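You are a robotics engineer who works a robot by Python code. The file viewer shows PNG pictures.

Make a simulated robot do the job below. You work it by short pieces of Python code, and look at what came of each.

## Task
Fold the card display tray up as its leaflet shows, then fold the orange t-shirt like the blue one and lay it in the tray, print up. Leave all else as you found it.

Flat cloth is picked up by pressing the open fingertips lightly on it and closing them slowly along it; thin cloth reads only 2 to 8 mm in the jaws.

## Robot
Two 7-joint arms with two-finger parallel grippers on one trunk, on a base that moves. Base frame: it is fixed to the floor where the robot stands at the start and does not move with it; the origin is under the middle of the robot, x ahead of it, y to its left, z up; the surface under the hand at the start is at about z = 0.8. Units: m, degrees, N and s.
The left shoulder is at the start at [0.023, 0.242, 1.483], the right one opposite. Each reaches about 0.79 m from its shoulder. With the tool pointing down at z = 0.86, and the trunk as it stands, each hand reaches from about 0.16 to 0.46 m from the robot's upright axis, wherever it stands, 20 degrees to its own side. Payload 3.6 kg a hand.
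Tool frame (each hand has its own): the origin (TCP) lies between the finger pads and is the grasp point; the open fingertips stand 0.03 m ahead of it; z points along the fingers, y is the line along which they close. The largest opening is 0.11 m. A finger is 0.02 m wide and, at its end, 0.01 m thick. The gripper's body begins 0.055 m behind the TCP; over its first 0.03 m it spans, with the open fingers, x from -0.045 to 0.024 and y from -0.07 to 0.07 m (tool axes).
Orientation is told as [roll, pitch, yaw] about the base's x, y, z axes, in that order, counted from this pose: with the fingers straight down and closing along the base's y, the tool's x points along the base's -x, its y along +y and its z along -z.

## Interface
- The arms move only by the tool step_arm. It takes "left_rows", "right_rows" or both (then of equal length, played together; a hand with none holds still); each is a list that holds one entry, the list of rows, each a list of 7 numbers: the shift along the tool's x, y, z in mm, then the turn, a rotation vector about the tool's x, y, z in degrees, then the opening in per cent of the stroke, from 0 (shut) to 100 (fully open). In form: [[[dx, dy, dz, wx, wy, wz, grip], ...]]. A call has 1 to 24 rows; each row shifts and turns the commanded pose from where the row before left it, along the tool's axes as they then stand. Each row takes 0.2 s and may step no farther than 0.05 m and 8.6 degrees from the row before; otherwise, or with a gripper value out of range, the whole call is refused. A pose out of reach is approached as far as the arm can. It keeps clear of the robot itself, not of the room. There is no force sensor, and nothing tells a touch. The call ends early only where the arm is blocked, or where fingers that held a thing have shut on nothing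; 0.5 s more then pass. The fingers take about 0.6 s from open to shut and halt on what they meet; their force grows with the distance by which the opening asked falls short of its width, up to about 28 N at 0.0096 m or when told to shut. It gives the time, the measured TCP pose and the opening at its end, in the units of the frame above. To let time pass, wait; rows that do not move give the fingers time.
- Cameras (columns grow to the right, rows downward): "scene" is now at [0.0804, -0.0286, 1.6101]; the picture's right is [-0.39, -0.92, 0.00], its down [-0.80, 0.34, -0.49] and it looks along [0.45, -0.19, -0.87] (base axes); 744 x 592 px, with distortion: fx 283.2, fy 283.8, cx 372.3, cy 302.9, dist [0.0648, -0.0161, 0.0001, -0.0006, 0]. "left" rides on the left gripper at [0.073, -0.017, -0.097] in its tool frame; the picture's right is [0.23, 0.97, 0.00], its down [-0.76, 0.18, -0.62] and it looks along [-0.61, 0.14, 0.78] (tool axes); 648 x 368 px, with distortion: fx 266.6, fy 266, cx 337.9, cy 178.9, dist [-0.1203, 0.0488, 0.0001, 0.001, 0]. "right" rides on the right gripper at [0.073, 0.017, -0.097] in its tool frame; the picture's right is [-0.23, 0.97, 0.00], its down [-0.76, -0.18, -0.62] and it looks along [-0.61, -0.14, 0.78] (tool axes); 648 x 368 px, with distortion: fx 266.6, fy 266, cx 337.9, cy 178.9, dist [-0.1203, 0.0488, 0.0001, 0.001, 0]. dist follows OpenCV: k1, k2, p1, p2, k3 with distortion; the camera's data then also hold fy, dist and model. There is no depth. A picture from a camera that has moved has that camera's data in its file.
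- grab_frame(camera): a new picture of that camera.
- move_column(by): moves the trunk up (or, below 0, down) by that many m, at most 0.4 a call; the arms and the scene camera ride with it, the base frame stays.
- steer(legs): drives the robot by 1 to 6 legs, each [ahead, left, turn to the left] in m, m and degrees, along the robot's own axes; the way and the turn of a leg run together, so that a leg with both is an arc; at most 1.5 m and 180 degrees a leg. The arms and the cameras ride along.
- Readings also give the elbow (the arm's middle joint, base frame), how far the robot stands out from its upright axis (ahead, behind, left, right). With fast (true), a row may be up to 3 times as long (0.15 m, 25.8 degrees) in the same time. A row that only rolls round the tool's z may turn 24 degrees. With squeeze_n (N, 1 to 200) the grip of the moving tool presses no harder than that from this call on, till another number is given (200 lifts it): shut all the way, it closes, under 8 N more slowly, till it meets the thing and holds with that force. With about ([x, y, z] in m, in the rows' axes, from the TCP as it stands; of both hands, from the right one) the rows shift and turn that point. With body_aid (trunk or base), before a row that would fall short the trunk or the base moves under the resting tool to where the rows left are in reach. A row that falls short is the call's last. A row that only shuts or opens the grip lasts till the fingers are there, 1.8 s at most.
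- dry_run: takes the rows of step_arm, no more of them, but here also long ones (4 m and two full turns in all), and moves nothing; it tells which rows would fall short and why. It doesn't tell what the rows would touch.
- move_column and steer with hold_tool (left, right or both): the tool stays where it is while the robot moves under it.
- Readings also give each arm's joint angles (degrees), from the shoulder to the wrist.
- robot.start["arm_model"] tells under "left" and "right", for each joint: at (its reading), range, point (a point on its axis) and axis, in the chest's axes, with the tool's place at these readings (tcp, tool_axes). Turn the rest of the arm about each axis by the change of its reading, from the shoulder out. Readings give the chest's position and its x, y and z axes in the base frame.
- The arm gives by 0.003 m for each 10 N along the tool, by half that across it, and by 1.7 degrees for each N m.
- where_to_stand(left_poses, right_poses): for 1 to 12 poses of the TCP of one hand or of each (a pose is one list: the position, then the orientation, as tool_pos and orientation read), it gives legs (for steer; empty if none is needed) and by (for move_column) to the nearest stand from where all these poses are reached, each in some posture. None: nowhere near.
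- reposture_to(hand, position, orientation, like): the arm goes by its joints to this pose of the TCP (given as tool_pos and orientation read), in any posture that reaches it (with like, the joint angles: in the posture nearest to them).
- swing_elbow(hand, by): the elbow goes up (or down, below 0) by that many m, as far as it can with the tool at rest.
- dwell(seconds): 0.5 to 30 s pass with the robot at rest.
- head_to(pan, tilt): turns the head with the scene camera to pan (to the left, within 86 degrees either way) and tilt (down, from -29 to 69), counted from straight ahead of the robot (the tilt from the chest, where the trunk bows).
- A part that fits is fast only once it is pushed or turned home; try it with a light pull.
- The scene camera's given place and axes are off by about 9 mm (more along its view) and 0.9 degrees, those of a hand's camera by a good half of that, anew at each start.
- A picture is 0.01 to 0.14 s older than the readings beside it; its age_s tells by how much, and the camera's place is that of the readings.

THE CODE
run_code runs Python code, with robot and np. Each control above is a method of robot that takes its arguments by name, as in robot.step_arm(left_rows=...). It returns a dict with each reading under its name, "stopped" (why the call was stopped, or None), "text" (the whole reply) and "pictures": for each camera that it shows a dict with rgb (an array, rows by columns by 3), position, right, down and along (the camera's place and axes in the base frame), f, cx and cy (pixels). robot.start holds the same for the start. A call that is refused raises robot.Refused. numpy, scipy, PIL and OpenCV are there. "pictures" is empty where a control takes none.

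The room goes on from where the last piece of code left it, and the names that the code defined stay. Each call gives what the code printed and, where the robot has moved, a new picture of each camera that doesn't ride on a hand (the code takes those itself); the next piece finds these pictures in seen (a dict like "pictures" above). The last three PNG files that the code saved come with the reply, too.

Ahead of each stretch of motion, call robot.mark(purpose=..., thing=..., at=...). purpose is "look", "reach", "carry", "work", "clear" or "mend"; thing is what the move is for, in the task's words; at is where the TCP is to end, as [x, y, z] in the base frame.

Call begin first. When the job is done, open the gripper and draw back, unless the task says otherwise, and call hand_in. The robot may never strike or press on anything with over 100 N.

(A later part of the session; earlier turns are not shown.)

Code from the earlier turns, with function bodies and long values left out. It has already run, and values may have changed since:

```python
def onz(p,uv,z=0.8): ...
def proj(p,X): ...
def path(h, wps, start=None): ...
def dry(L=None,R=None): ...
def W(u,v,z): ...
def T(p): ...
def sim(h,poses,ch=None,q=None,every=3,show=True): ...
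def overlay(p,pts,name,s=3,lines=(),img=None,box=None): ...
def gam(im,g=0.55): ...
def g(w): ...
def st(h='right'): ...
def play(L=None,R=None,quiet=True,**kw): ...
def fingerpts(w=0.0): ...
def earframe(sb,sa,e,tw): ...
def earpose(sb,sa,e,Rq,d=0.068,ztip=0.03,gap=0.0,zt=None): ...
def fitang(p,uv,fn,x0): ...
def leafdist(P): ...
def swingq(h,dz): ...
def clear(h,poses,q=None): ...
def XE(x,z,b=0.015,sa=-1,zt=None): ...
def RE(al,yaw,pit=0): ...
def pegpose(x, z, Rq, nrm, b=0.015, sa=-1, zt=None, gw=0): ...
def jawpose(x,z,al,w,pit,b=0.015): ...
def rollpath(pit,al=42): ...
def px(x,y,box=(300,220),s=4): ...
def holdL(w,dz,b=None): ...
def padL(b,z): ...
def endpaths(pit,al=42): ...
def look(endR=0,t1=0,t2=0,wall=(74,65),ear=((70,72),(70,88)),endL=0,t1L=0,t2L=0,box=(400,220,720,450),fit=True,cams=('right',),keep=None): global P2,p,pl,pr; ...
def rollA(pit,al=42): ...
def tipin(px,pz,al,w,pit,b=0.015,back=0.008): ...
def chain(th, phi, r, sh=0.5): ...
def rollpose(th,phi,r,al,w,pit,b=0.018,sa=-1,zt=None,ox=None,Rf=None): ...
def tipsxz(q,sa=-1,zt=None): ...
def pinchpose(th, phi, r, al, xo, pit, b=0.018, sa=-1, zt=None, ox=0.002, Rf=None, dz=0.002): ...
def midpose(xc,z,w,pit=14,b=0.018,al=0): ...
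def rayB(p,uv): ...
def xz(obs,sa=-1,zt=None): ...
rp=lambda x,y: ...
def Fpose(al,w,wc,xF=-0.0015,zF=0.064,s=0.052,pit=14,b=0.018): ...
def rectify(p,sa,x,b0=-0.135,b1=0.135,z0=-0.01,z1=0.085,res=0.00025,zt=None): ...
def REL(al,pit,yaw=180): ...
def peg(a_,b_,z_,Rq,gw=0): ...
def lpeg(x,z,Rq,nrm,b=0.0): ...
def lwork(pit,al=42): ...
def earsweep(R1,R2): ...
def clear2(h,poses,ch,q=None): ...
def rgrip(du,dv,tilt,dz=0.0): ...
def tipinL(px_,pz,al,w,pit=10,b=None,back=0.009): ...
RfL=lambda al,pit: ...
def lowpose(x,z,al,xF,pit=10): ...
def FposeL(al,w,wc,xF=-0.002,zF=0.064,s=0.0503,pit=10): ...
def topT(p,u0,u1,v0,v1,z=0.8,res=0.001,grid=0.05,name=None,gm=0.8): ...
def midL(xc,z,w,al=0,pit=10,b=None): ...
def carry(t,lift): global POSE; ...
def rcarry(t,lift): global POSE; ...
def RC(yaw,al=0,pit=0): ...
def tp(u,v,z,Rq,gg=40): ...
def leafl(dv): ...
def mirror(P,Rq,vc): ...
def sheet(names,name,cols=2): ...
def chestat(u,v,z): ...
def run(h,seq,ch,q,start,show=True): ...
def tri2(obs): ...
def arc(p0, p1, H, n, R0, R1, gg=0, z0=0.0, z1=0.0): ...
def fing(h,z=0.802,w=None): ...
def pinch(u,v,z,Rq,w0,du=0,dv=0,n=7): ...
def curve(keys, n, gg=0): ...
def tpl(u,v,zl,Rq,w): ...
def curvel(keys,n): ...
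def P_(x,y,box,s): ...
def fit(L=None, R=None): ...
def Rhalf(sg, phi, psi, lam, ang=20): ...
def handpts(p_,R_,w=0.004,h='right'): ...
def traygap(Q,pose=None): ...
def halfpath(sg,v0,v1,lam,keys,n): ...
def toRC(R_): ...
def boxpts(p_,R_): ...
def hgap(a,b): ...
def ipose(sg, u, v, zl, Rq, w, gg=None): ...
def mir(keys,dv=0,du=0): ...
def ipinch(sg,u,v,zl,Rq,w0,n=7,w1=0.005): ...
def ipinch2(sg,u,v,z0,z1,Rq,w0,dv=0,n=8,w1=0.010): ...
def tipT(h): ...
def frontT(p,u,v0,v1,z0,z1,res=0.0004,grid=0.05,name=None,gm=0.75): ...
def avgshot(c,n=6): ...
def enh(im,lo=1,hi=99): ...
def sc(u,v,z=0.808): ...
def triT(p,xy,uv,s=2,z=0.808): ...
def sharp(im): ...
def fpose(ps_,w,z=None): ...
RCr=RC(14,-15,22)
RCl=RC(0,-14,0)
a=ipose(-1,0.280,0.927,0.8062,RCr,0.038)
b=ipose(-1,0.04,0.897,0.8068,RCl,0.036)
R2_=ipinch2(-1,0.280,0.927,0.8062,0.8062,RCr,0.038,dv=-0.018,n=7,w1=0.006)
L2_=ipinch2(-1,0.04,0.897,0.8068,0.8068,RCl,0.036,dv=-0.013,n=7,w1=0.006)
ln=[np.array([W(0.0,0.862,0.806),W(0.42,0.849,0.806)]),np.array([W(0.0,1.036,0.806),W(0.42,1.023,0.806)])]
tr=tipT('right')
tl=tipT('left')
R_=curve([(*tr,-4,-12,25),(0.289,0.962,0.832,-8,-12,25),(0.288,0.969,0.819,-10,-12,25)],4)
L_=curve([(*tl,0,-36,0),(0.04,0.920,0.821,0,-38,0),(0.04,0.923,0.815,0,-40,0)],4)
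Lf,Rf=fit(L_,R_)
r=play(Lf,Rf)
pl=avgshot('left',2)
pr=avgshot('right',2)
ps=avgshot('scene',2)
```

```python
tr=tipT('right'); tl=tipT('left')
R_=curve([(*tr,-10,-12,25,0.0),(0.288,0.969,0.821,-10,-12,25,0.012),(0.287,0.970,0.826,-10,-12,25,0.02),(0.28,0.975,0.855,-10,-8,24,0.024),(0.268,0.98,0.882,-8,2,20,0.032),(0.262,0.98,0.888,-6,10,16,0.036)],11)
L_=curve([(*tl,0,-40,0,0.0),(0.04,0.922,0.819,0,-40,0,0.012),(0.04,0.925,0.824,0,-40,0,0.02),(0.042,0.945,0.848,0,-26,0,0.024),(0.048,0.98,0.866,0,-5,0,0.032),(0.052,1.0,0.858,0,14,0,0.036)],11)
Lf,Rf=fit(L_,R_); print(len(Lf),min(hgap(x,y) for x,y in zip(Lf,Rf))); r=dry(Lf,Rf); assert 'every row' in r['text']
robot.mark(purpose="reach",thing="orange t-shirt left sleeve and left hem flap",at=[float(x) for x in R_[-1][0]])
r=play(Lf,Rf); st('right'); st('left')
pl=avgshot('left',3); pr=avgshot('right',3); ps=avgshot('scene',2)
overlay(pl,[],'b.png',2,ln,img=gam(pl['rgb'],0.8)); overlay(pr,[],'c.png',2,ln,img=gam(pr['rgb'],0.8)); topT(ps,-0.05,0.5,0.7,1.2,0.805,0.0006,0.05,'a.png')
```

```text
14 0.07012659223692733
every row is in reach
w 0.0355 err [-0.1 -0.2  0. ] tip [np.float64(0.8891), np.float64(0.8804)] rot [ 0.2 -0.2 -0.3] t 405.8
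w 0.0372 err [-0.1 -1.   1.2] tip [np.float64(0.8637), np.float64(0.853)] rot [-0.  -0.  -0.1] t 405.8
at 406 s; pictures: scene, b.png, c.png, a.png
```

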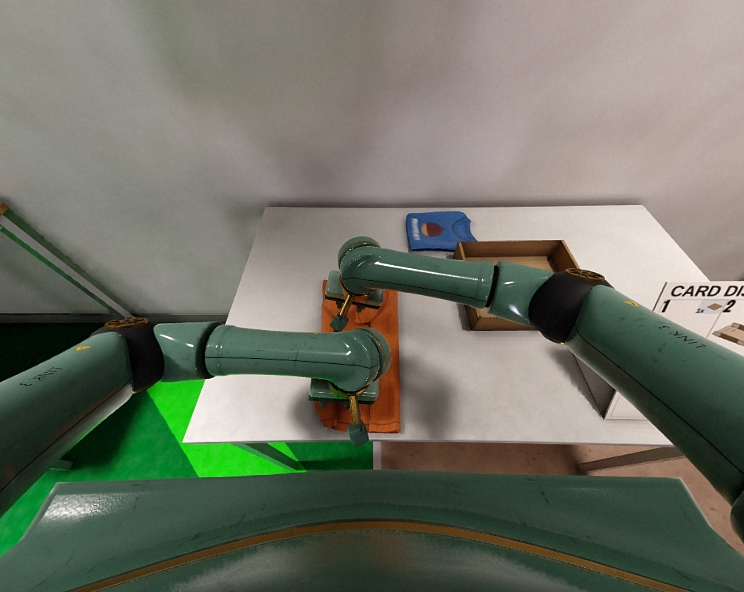

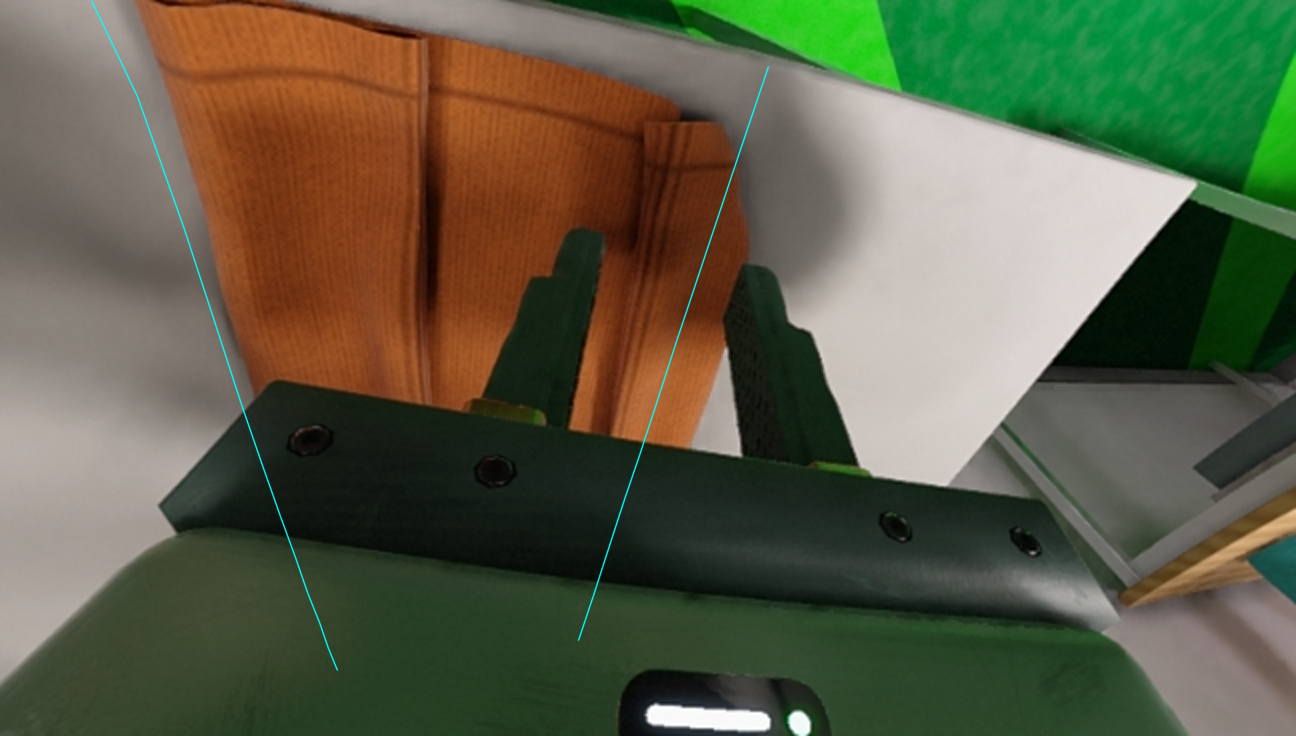

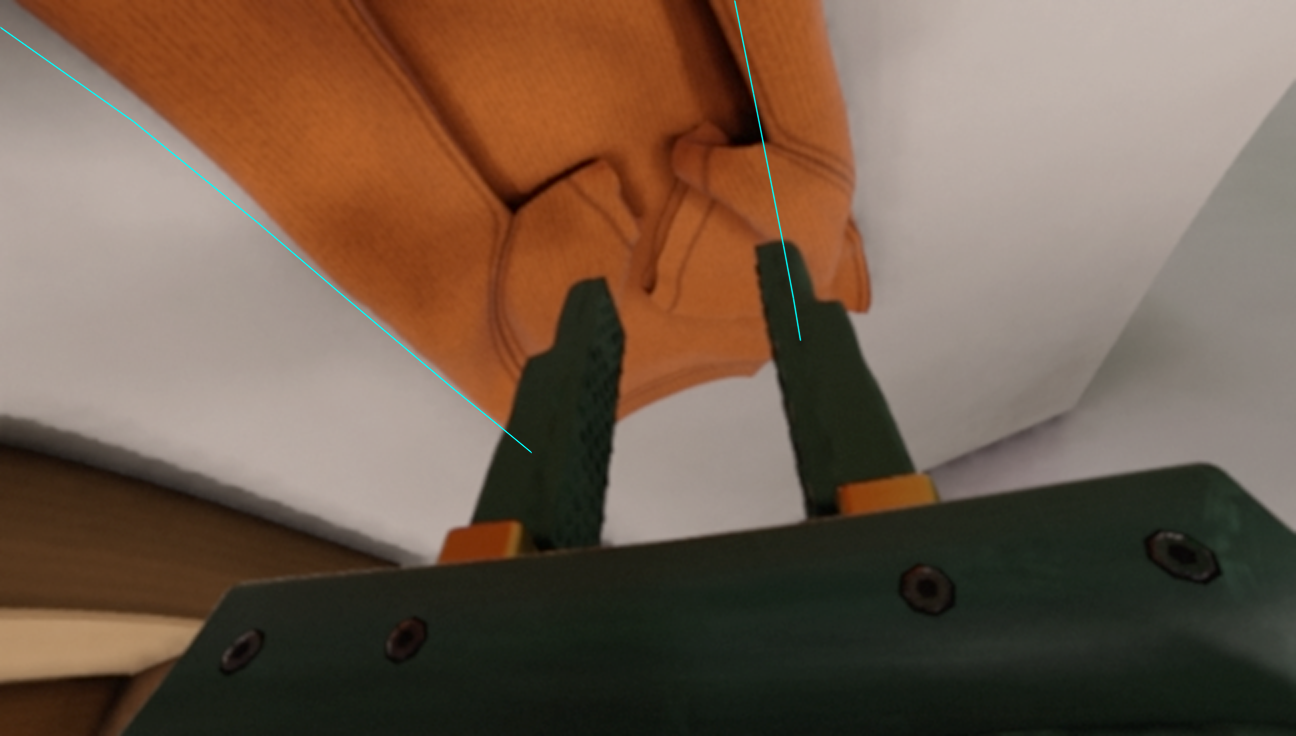

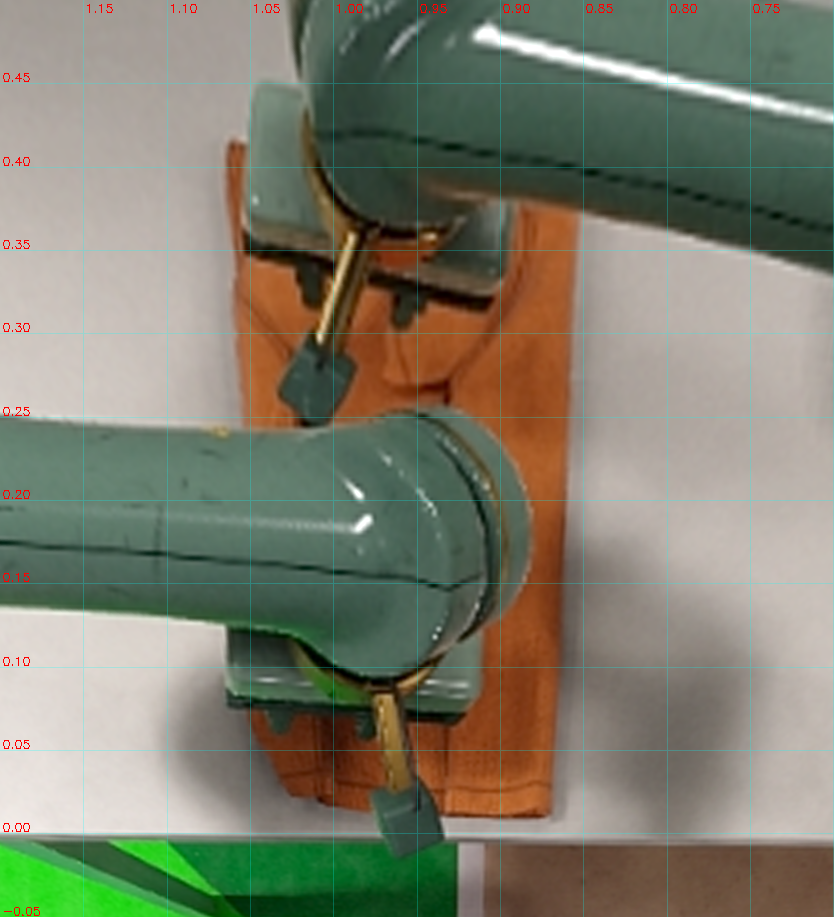

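```python
for nm,xy,z in (('edge near',(644,124),0.812),('edge mid',(641,200),0.812),('edge far',(618,400),0.812),('base corner',(680,112),0.806),('outer',(722,124),0.812),('chamfer end',(749,240),0.808),('Rflap',(428,40),0.808)):
    print(nm,np.round(T(onz(pl,P_(*xy,(0,0),2),z)[0]),4), np.round(T(onz(pl,P_(*xy,(0,0),2),z+0.008)[0]),4))
for nm,xy,z in (('low tip',(708,121),0.8255),('bulge',(671,150),0.825),('bulge2',(680,178),0.825),('R cuff',(607,160),0.812),('R cuff2',(640,232),0.825),('L top',(650,290),0.809)):
    print(nm,np.round(T(onz(pr,P_(*xy,(0,0),2),z)[0]),4), np.round(T(onz(pr,P_(*xy,(0,0),2),z+0.008)[0]),4))
RCr=RC(-6,16,12); RCl=RC(0,14,0)
a=ipose(1,0.275,0.979,0.812,RCr,0.034); b=ipose(1,0.047,0.993,0.8072,RCl,0.036)
for Q in fpose(a,0.034)+fpose(b,0.036): print(np.round(T(Q[:4]),3).tolist())
overlay(pr,[],'a.png',5,fpose(a,0.034),img=gam(sharp(pr['rgb']),0.7),box=(240,30,440,200))
overlay(pl,[],'b.png',5,fpose(b,0.036),img=gam(sharp(pl['rgb']),0.7),box=(250,20,420,200))
```

```text
edge near [0.0239 0.9976 0.812 ] [0.0218 0.9956 0.82  ]
edge mid [0.0493 1.0019 0.812 ] [0.0461 0.9996 0.82  ]
edge far [0.1447 1.0101 0.812 ] [0.137  1.0074 0.82  ]
base corner [0.0196 1.0103 0.806 ] [0.0178 1.0077 0.814 ]
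outer [0.0196 1.0234 0.812 ] [0.0177 1.0201 0.82  ]
chamfer end [0.0618 1.0492 0.808 ] [0.0581 1.0448 0.816 ]
Rflap [0.0111 0.9336 0.808 ] [0.0097 0.9345 0.816 ]
low tip [0.2583 1.0068 0.8255] [0.2535 1.0056 0.8335]
bulge [0.2627 0.9925 0.825 ] [0.2576 0.9921 0.833 ]
bulge2 [0.274  0.9919 0.825 ] [0.2684 0.9915 0.833 ]
R cuff [0.2638 0.9714 0.812 ] [0.2591 0.972  0.82  ]
R cuff2 [0.2882 0.9712 0.825 ] [0.2819 0.9719 0.833 ]
L top [0.3329 0.9619 0.809 ] [0.325  0.9629 0.817 ]
[[0.269, 1.013, 0.824], [0.27, 1.02, 0.826], [0.289, 1.017, 0.83], [0.288, 1.01, 0.827]]
[[0.265, 0.981, 0.814], [0.264, 0.973, 0.812], [0.284, 0.97, 0.815], [0.285, 0.977, 0.817]]
[[0.037, 1.028, 0.818], [0.037, 1.036, 0.82], [0.057, 1.036, 0.82], [0.057, 1.028, 0.818]]
[[0.037, 0.993, 0.809], [0.037, 0.985, 0.807], [0.057, 0.985, 0.807], [0.057, 0.993, 0.809]]
at 406 s; pictures: a.png, b.png
```

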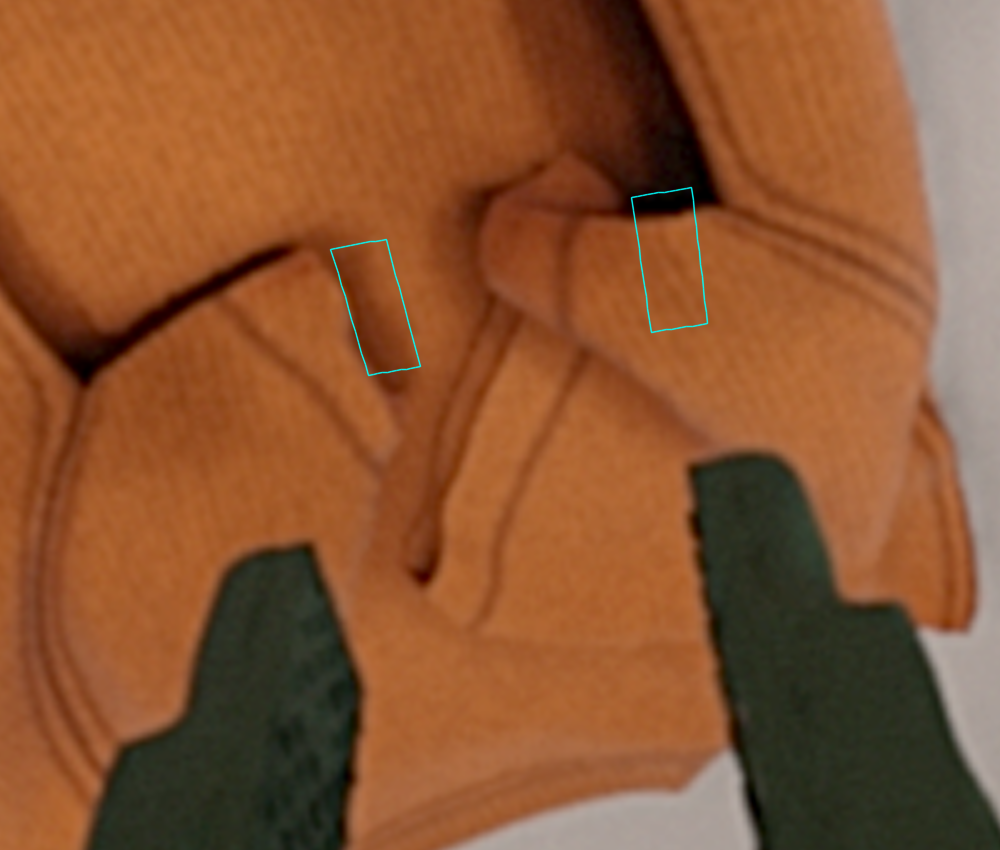

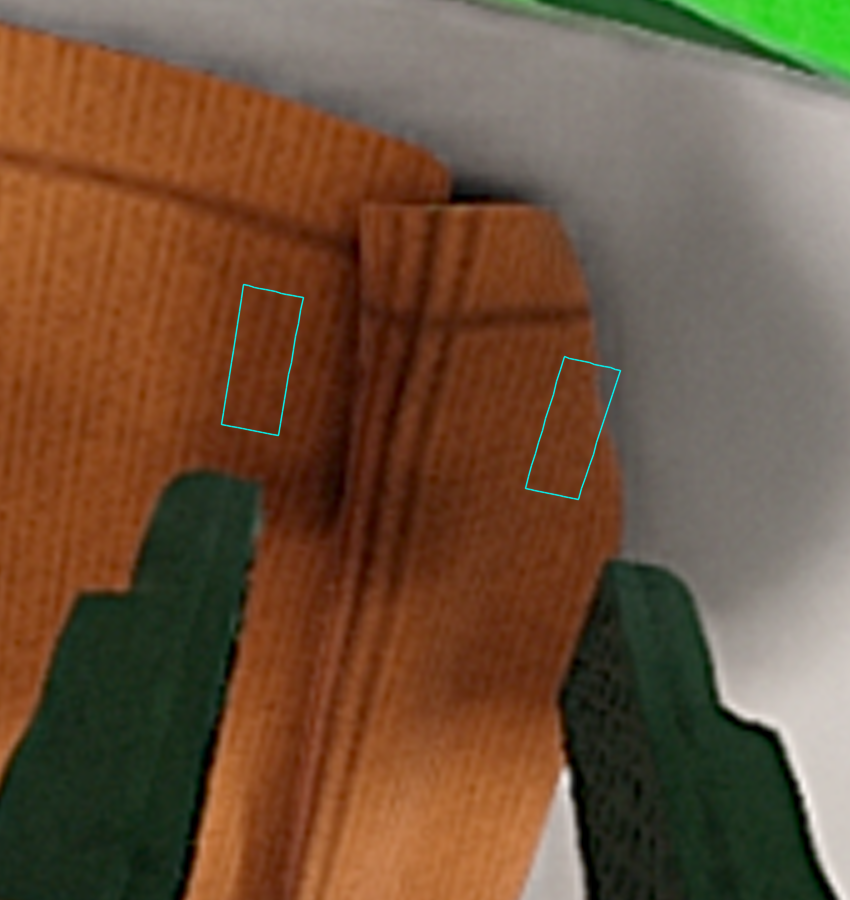

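```python
for nm,xy in (('cuff a',(505,305)),('cuff b',(455,410)),('cuff c',(435,500)),('tip',(420,575)),('low layer a',(490,295)),('low layer b',(435,405)),('low layer c',(405,550))):
    print(nm,np.round(T(onz(pr,P_(*xy,(240,30),5),0.809)[0]),4),np.round(T(onz(pr,P_(*xy,(240,30),5),0.805)[0]),4))
RCr=RC(-27,8,11)
a=ipose(1,0.317,0.9625,0.8042,RCr,0.034)
for Q in fpose(a,0.034): print(np.round(T(Q[:4]),4).tolist())
overlay(pr,[],'a.png',5,fpose(a,0.034),img=gam(sharp(pr['rgb']),0.7),box=(240,30,440,200))
R_=path('right',[(a[0]+[0,0,0.035],RCr,a[2],4),(a[0],RCr,a[2],4)])
sim('right',R_,every=2); dry(None,R_)
```

```text
cuff a [0.2871 0.9927 0.809 ] [0.2899 0.9929 0.805 ]
cuff b [0.3015 0.9791 0.809 ] [0.3047 0.979  0.805 ]
cuff c [0.3173 0.9696 0.809 ] [0.3208 0.9692 0.805 ]
tip [0.3321 0.961  0.809 ] [0.336  0.9605 0.805 ]
low layer a [0.2843 0.9911 0.809 ] [0.2871 0.9913 0.805 ]
low layer b [0.2989 0.9765 0.809 ] [0.3021 0.9764 0.805 ]
low layer c [0.3251 0.9609 0.809 ] [0.3288 0.9603 0.805 ]
[[0.3234, 0.9968, 0.8128], [0.327, 1.0038, 0.8145], [0.3445, 0.9943, 0.8166], [0.3409, 0.9874, 0.8149]]
[[0.3083, 0.9672, 0.8057], [0.3047, 0.9603, 0.804], [0.3222, 0.9508, 0.8061], [0.3257, 0.9578, 0.8078]]
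0 [0.27  0.975 0.906] q [ 64   4 -85  72  73 -82 107] err 0.0000 elb [0.09 0.69 1.14] wr [0.22 0.94 1.09]
2 [0.303 0.974 0.885] q [ 63  -2 -82  55  75 -78 104] err 0.0000 elb [0.09 0.72 1.14] wr [0.26 0.95 1.07]
4 [0.319 0.973 0.866] q [ 63  -8 -80  40  76 -73  98] err 0.0000 elb [0.08 0.76 1.14] wr [0.28 0.95 1.05]
6 [0.319 0.973 0.848] q [ 62 -10 -81  34  76 -69  94] err 0.0000 elb [0.08 0.77 1.14] wr [0.28 0.95 1.03]
7 [0.319 0.973 0.839] q [ 62 -12 -81  29  76 -67  91] err 0.0000 elb [0.07 0.78 1.13] wr [0.28 0.95 1.02]
every row is in reach
at 406 s; pictures: scene, a.png
```

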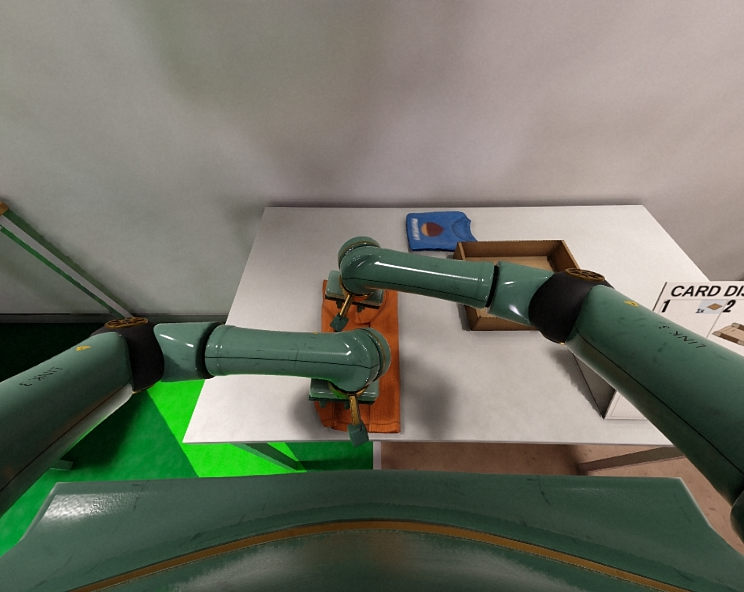

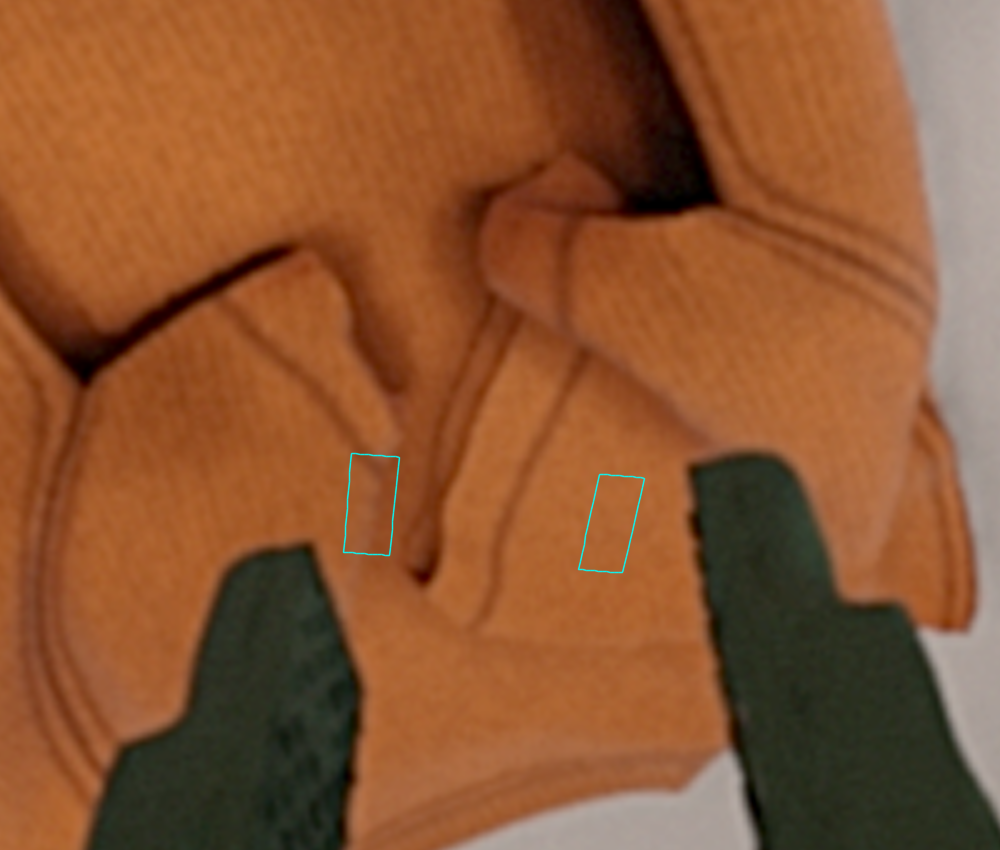

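```python
RCr=RC(-27,6,12); RCl=RC(0,14,0)
a=ipose(1,0.319,0.9625,0.8042,RCr,0.034); b=ipose(1,0.047,0.993,0.8075,RCl,0.034)
a1=ipose(1,0.322,0.972,0.836,RCr,0.034); a2=ipose(1,0.320,0.965,0.817,RCr,0.034)
R_=path('right',[(a1[0],RCr,a[2],4),(a2[0],RCr,a[2],2),(a[0],RCr,a[2],3)])
L_=path('left',[(b[0]+[0,0,0.022],RCl,b[2],4),(b[0]+[0,0,0.007],RCl,b[2],2),(b[0],RCl,b[2],3)])
Lf,Rf=fit(L_,R_); r=dry(Lf,Rf); assert 'every row' in r['text']
robot.mark(purpose="reach",thing="orange t-shirt left sleeve and left hem flap",at=[float(x) for x in a[0]])
r=play(Lf,Rf); st('right'); st('left')
pl=avgshot('left',2); pr=avgshot('right',2)
overlay(pl,[],'b.png',4,img=gam(sharp(pl['rgb']),0.7),box=(220,30,470,230)); overlay(pr,[],'c.png',4,img=gam(sharp(pr['rgb']),0.7),box=(220,30,470,230))
```

```text
every row is in reach
w 0.0355 err [0.3 0.6 0.5] tip [np.float64(0.8125), np.float64(0.8045)] rot [0.1 0.1 0.1] t 407.9
w 0.0342 err [-0.8  0.   0.4] tip [np.float64(0.8178), np.float64(0.8079)] rot [-0.1  0.1 -0.1] t 407.9
at 408 s; pictures: scene, b.png, c.png
```

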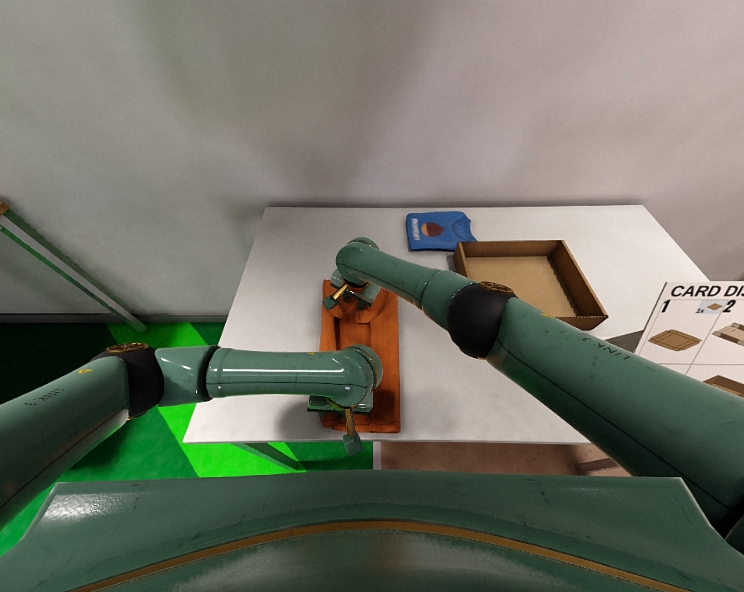

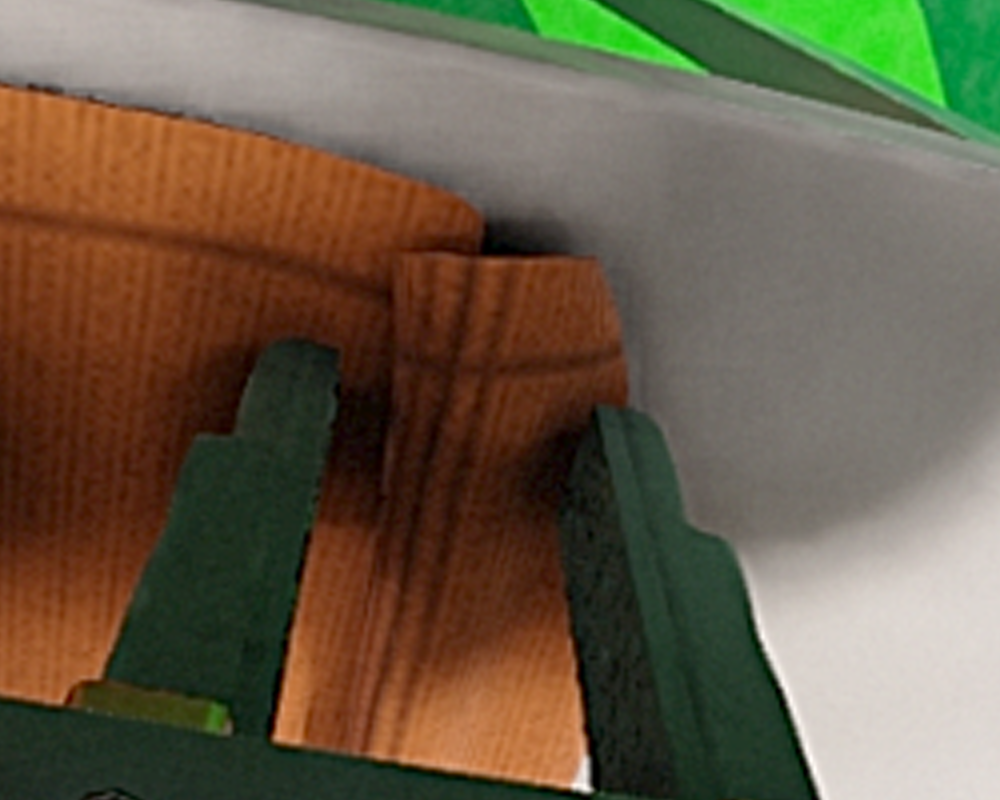

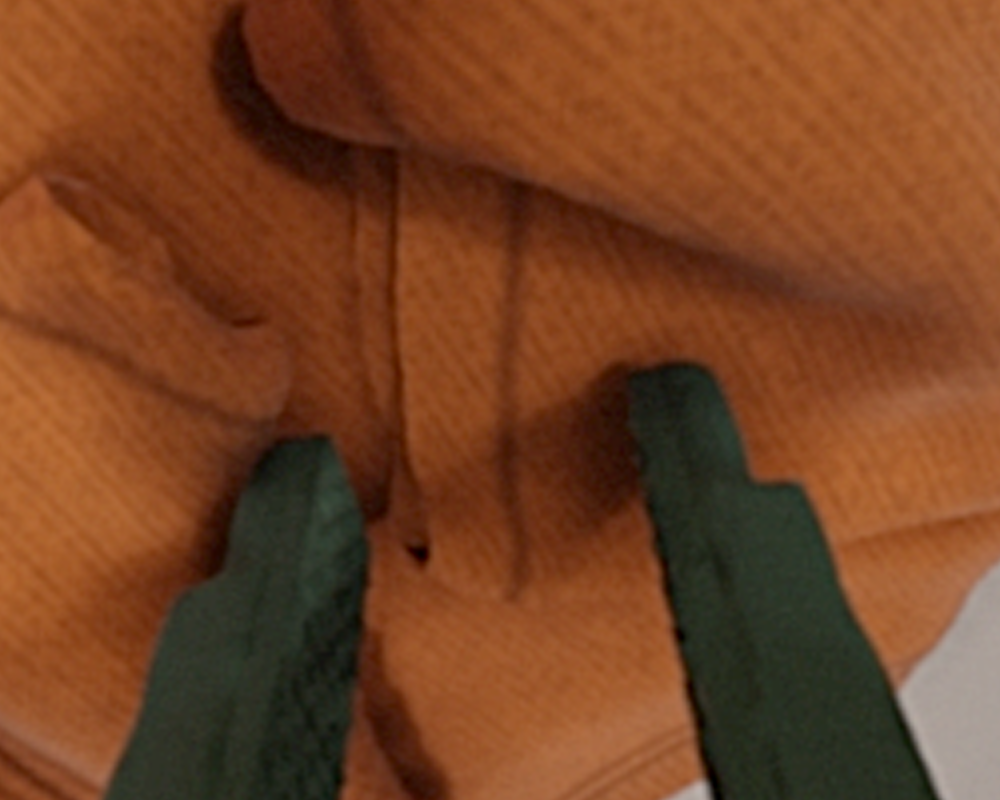

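```python
def ipinch3(sg,u,v,z0,z1,Rq,w0,du=0,dv=0,n=7,w1=0.006):
    out=[]
    for i in range(1,n+1):
        w=w0*(1-i/n); s=min(1,(w0-w)/(w0-w1)); out.append(ipose(sg,u+du*s,v+dv*s,z0+(z1-z0)*s,Rq,max(w,w1),g(w)))
    return out+[out[-1]]
R_=ipinch3(1,0.319,0.9625,0.8042,0.8032,RCr,0.034,du=0.005,dv=0.010)
L_=ipinch3(1,0.047,0.993,0.8075,0.8075,RCl,0.034,dv=0.012)
r=play(L_,R_); st('right'); st('left')
pl=avgshot('left',2); pr=avgshot('right',2)
overlay(pl,[],'b.png',4,img=gam(sharp(pl['rgb']),0.7),box=(220,30,470,230)); overlay(pr,[],'c.png',4,img=gam(sharp(pr['rgb']),0.7),box=(220,30,470,230))
```

```text
w 0.002 err [-0.7  0.2  0.5] tip [np.float64(0.8057), np.float64(0.804)] rot [ 0.1 -0.1 -0. ] t 415.9
w 0.0035 err [-0.4 -0.8  0.7] tip [np.float64(0.811), np.float64(0.8084)] rot [ 0.   0.2 -0.1] t 415.9
at 416 s; pictures: scene, b.png, c.png
```

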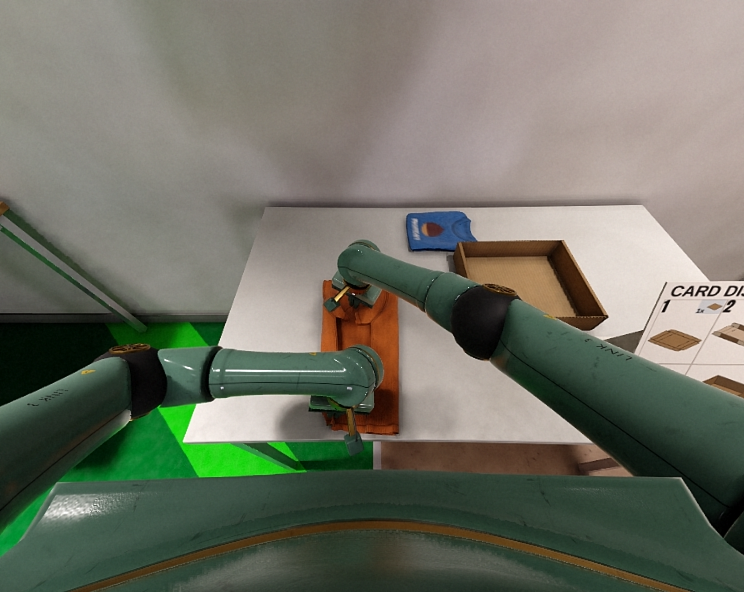

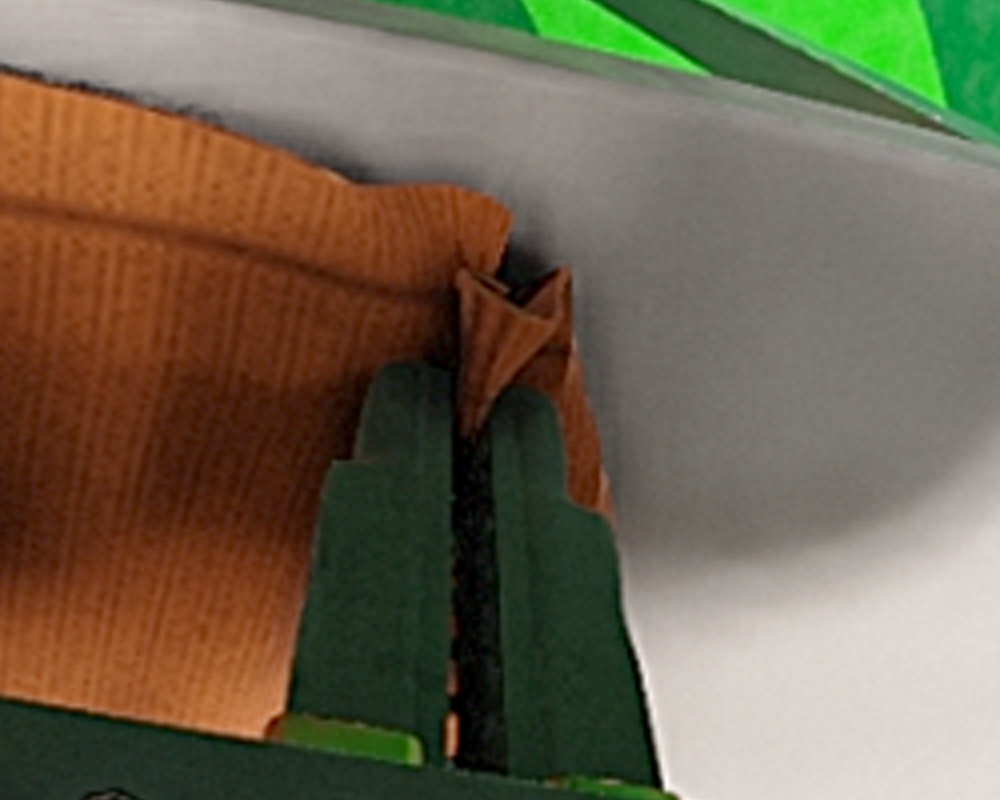

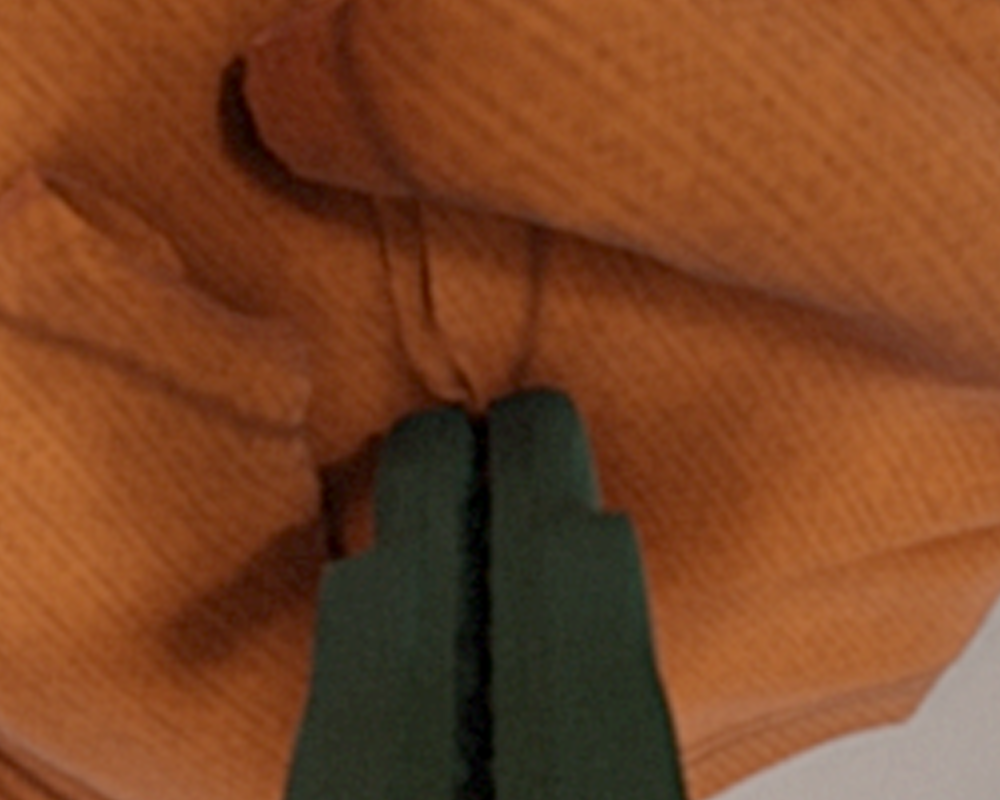

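```python
tr=tipT('right'); tl=tipT('left'); print(tr,tl)
R_=curve([(*tr,-27,6,12),(0.326,0.974,0.835,-26,11,14),(0.328,0.966,0.866,-25,17,16)],5)
L_=curve([(*tl,0,14,0),(0.046,1.011,0.832,0,14,0),(0.045,1.013,0.856,0,16,0)],5)
Lf,Rf=fit(L_,R_); r=dry(Lf,Rf); assert 'every row' in r['text']
robot.mark(purpose="work",thing="orange t-shirt: tighten the left side fold",at=[float(x) for x in tp(0.325,0.905,0.83,RCr)[0]])
r=play(Lf,Rf); st('right'); st('left')
pl=avgshot('left',2); pr=avgshot('right',2); ps=avgshot('scene',2)
ln=[np.array([W(0.0,0.869,0.806),W(0.42,0.851,0.806)]),np.array([W(0.0,1.043,0.806),W(0.42,1.024,0.806)])]
overlay(pl,[],'b.png',2,ln,img=gam(pl['rgb'],0.7)); overlay(pr,[],'c.png',2,ln,img=gam(pr['rgb'],0.8)); topT(ps,-0.05,0.5,0.7,1.2,0.805,0.0006,0.05,'a.png')
```

```text
[0.32533221 0.97512878 0.80643789] [0.047      1.00791089 0.80991922]
every row is in reach
w 0.0018 err [-0.5  0.   0.3] tip [np.float64(0.8655), np.float64(0.8622)] rot [-0.  -0.1  0.1] t 417.4
w 0.0035 err [-0.6 -0.5  0.7] tip [np.float64(0.8572), np.float64(0.8543)] rot [ 0.1 -0.  -0.1] t 417.4
at 418 s; pictures: scene, b.png, c.png, a.png
```

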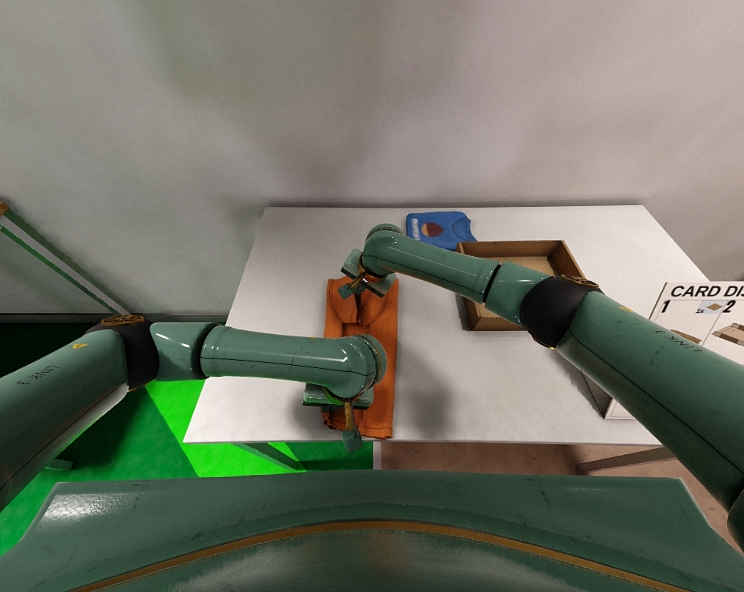

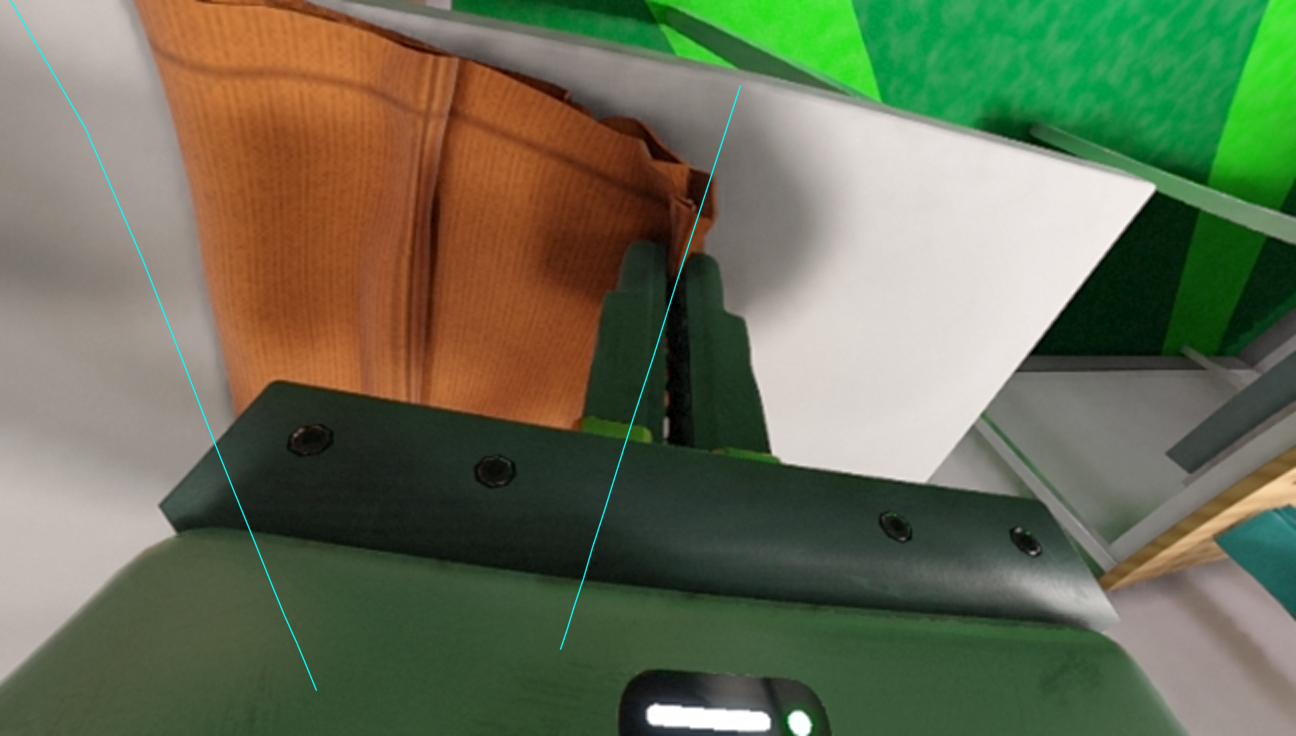

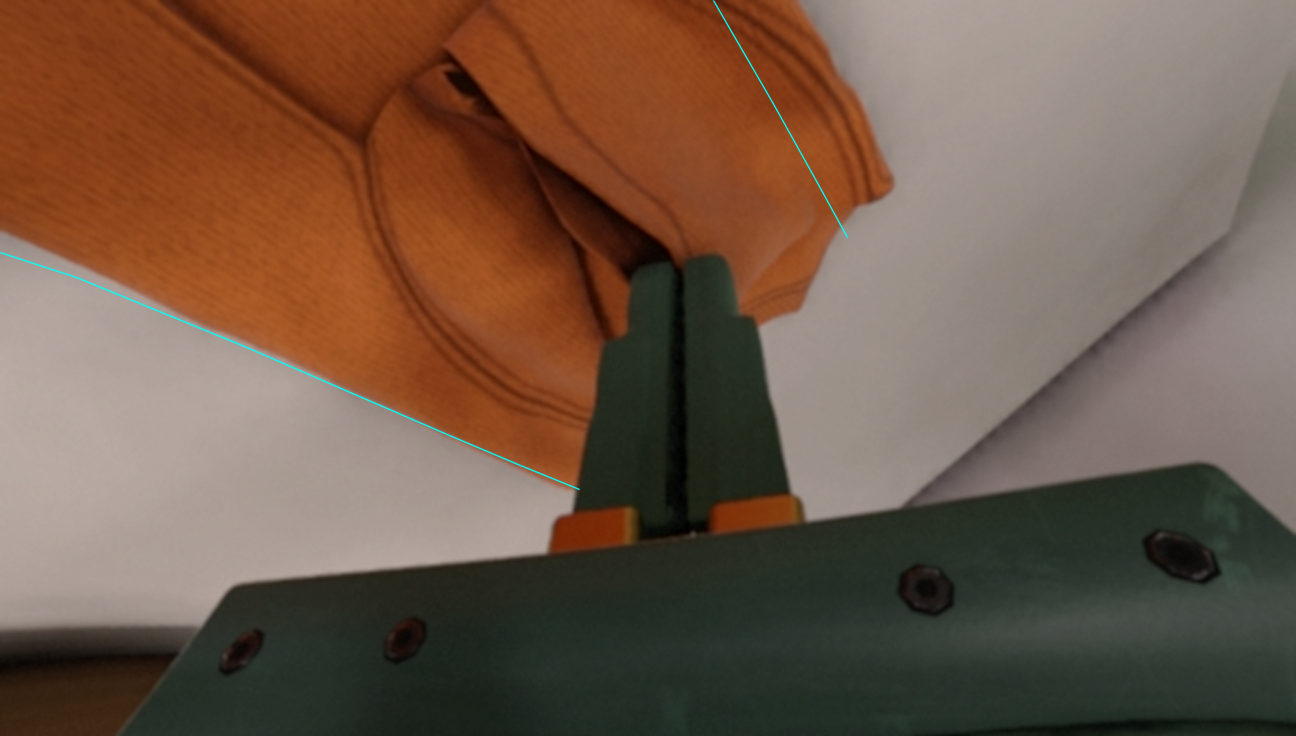

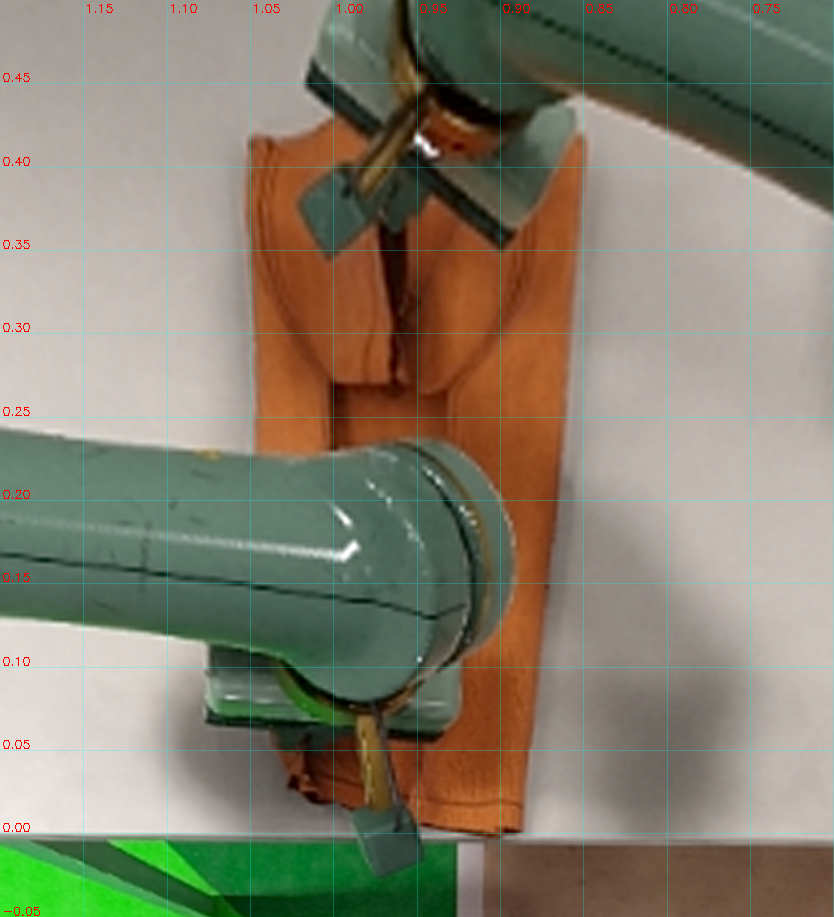

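```python
pl=avgshot('left',6); ps=avgshot('scene',6)
overlay(pl,[],'a.png',7,img=gam(sharp(pl['rgb']),0.55),box=(240,20,390,160))
topT(ps,-0.03,0.14,0.86,1.08,0.81,0.0002,0.05,'b.png',gm=0.55)
```

```text
at 418 s; pictures: a.png, b.png
```

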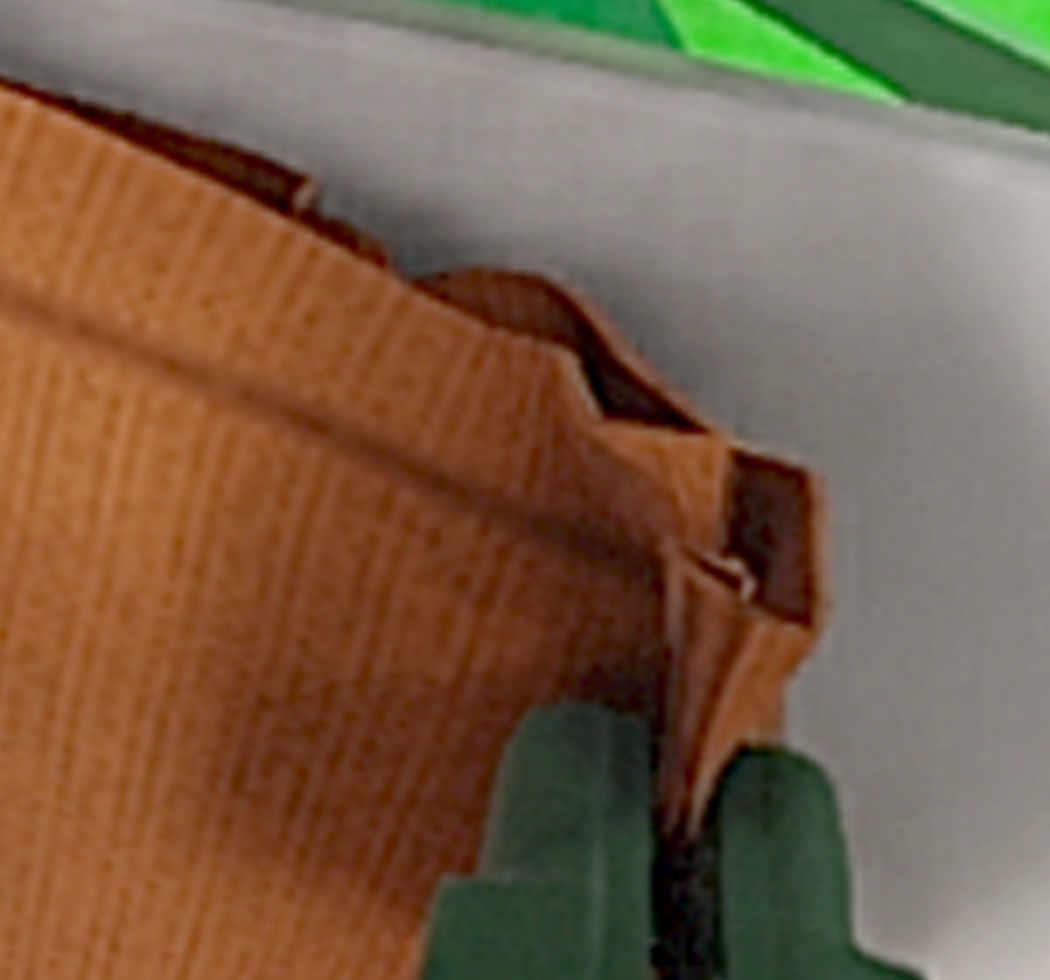

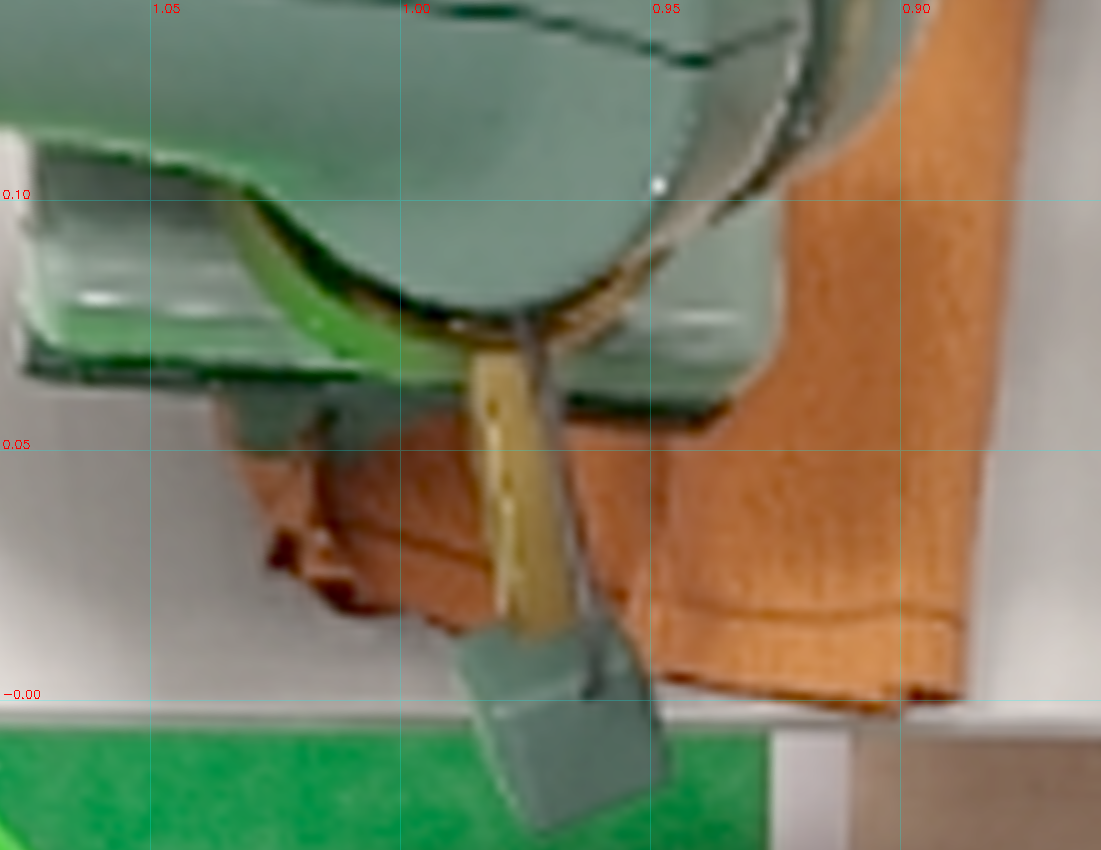

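```python
def tri3(xy,xy2):
    X=tri2([(pl,P_(*xy,(240,20),7)),sc(0.14-xy2[1]*0.0002,1.08-xy2[0]*0.0002,0.81)]); return np.round(T(X),4),np.round(proj(pl,X)[0]-P_(*xy,(240,20),7),1)
print('stitch at jaws',tri3((660,560),(330,525)))
print('outer corner',tri3((820,480),(268,566)))
print('dark pocket',tri3((775,540),(284,550)))
print('dark pocket2',tri3((630,400),(343,594)))
print('R flap edge hem',np.round(T(tri2([(pl,P_(460,58,(0,0),2)),sc(0.14-676*0.0002,1.08-655*0.0002,0.81)])),4))
print(T(np.array(pl['position'])),T(np.array(ps['position'])))
```

```text
stitch at jaws (array([0.0232, 1.0085, 0.8555]), array([-1.6,  1.8]))
outer corner (array([0.0159, 1.0197, 0.8548]), array([-1. ,  1.7]))
dark pocket (array([0.0187, 1.016 , 0.8586]), array([-0.3,  0.4]))
dark pocket2 (array([0.0126, 1.0062, 0.8499]), array([-0. ,  0.1]))
R flap edge hem [0.0323 0.9536 0.6679]
[-0.02709209  0.96237652  0.9775562 ] [-0.11192231  0.92937436  1.43304831]
at 418 s; pictures: none, as the robot has not moved
```

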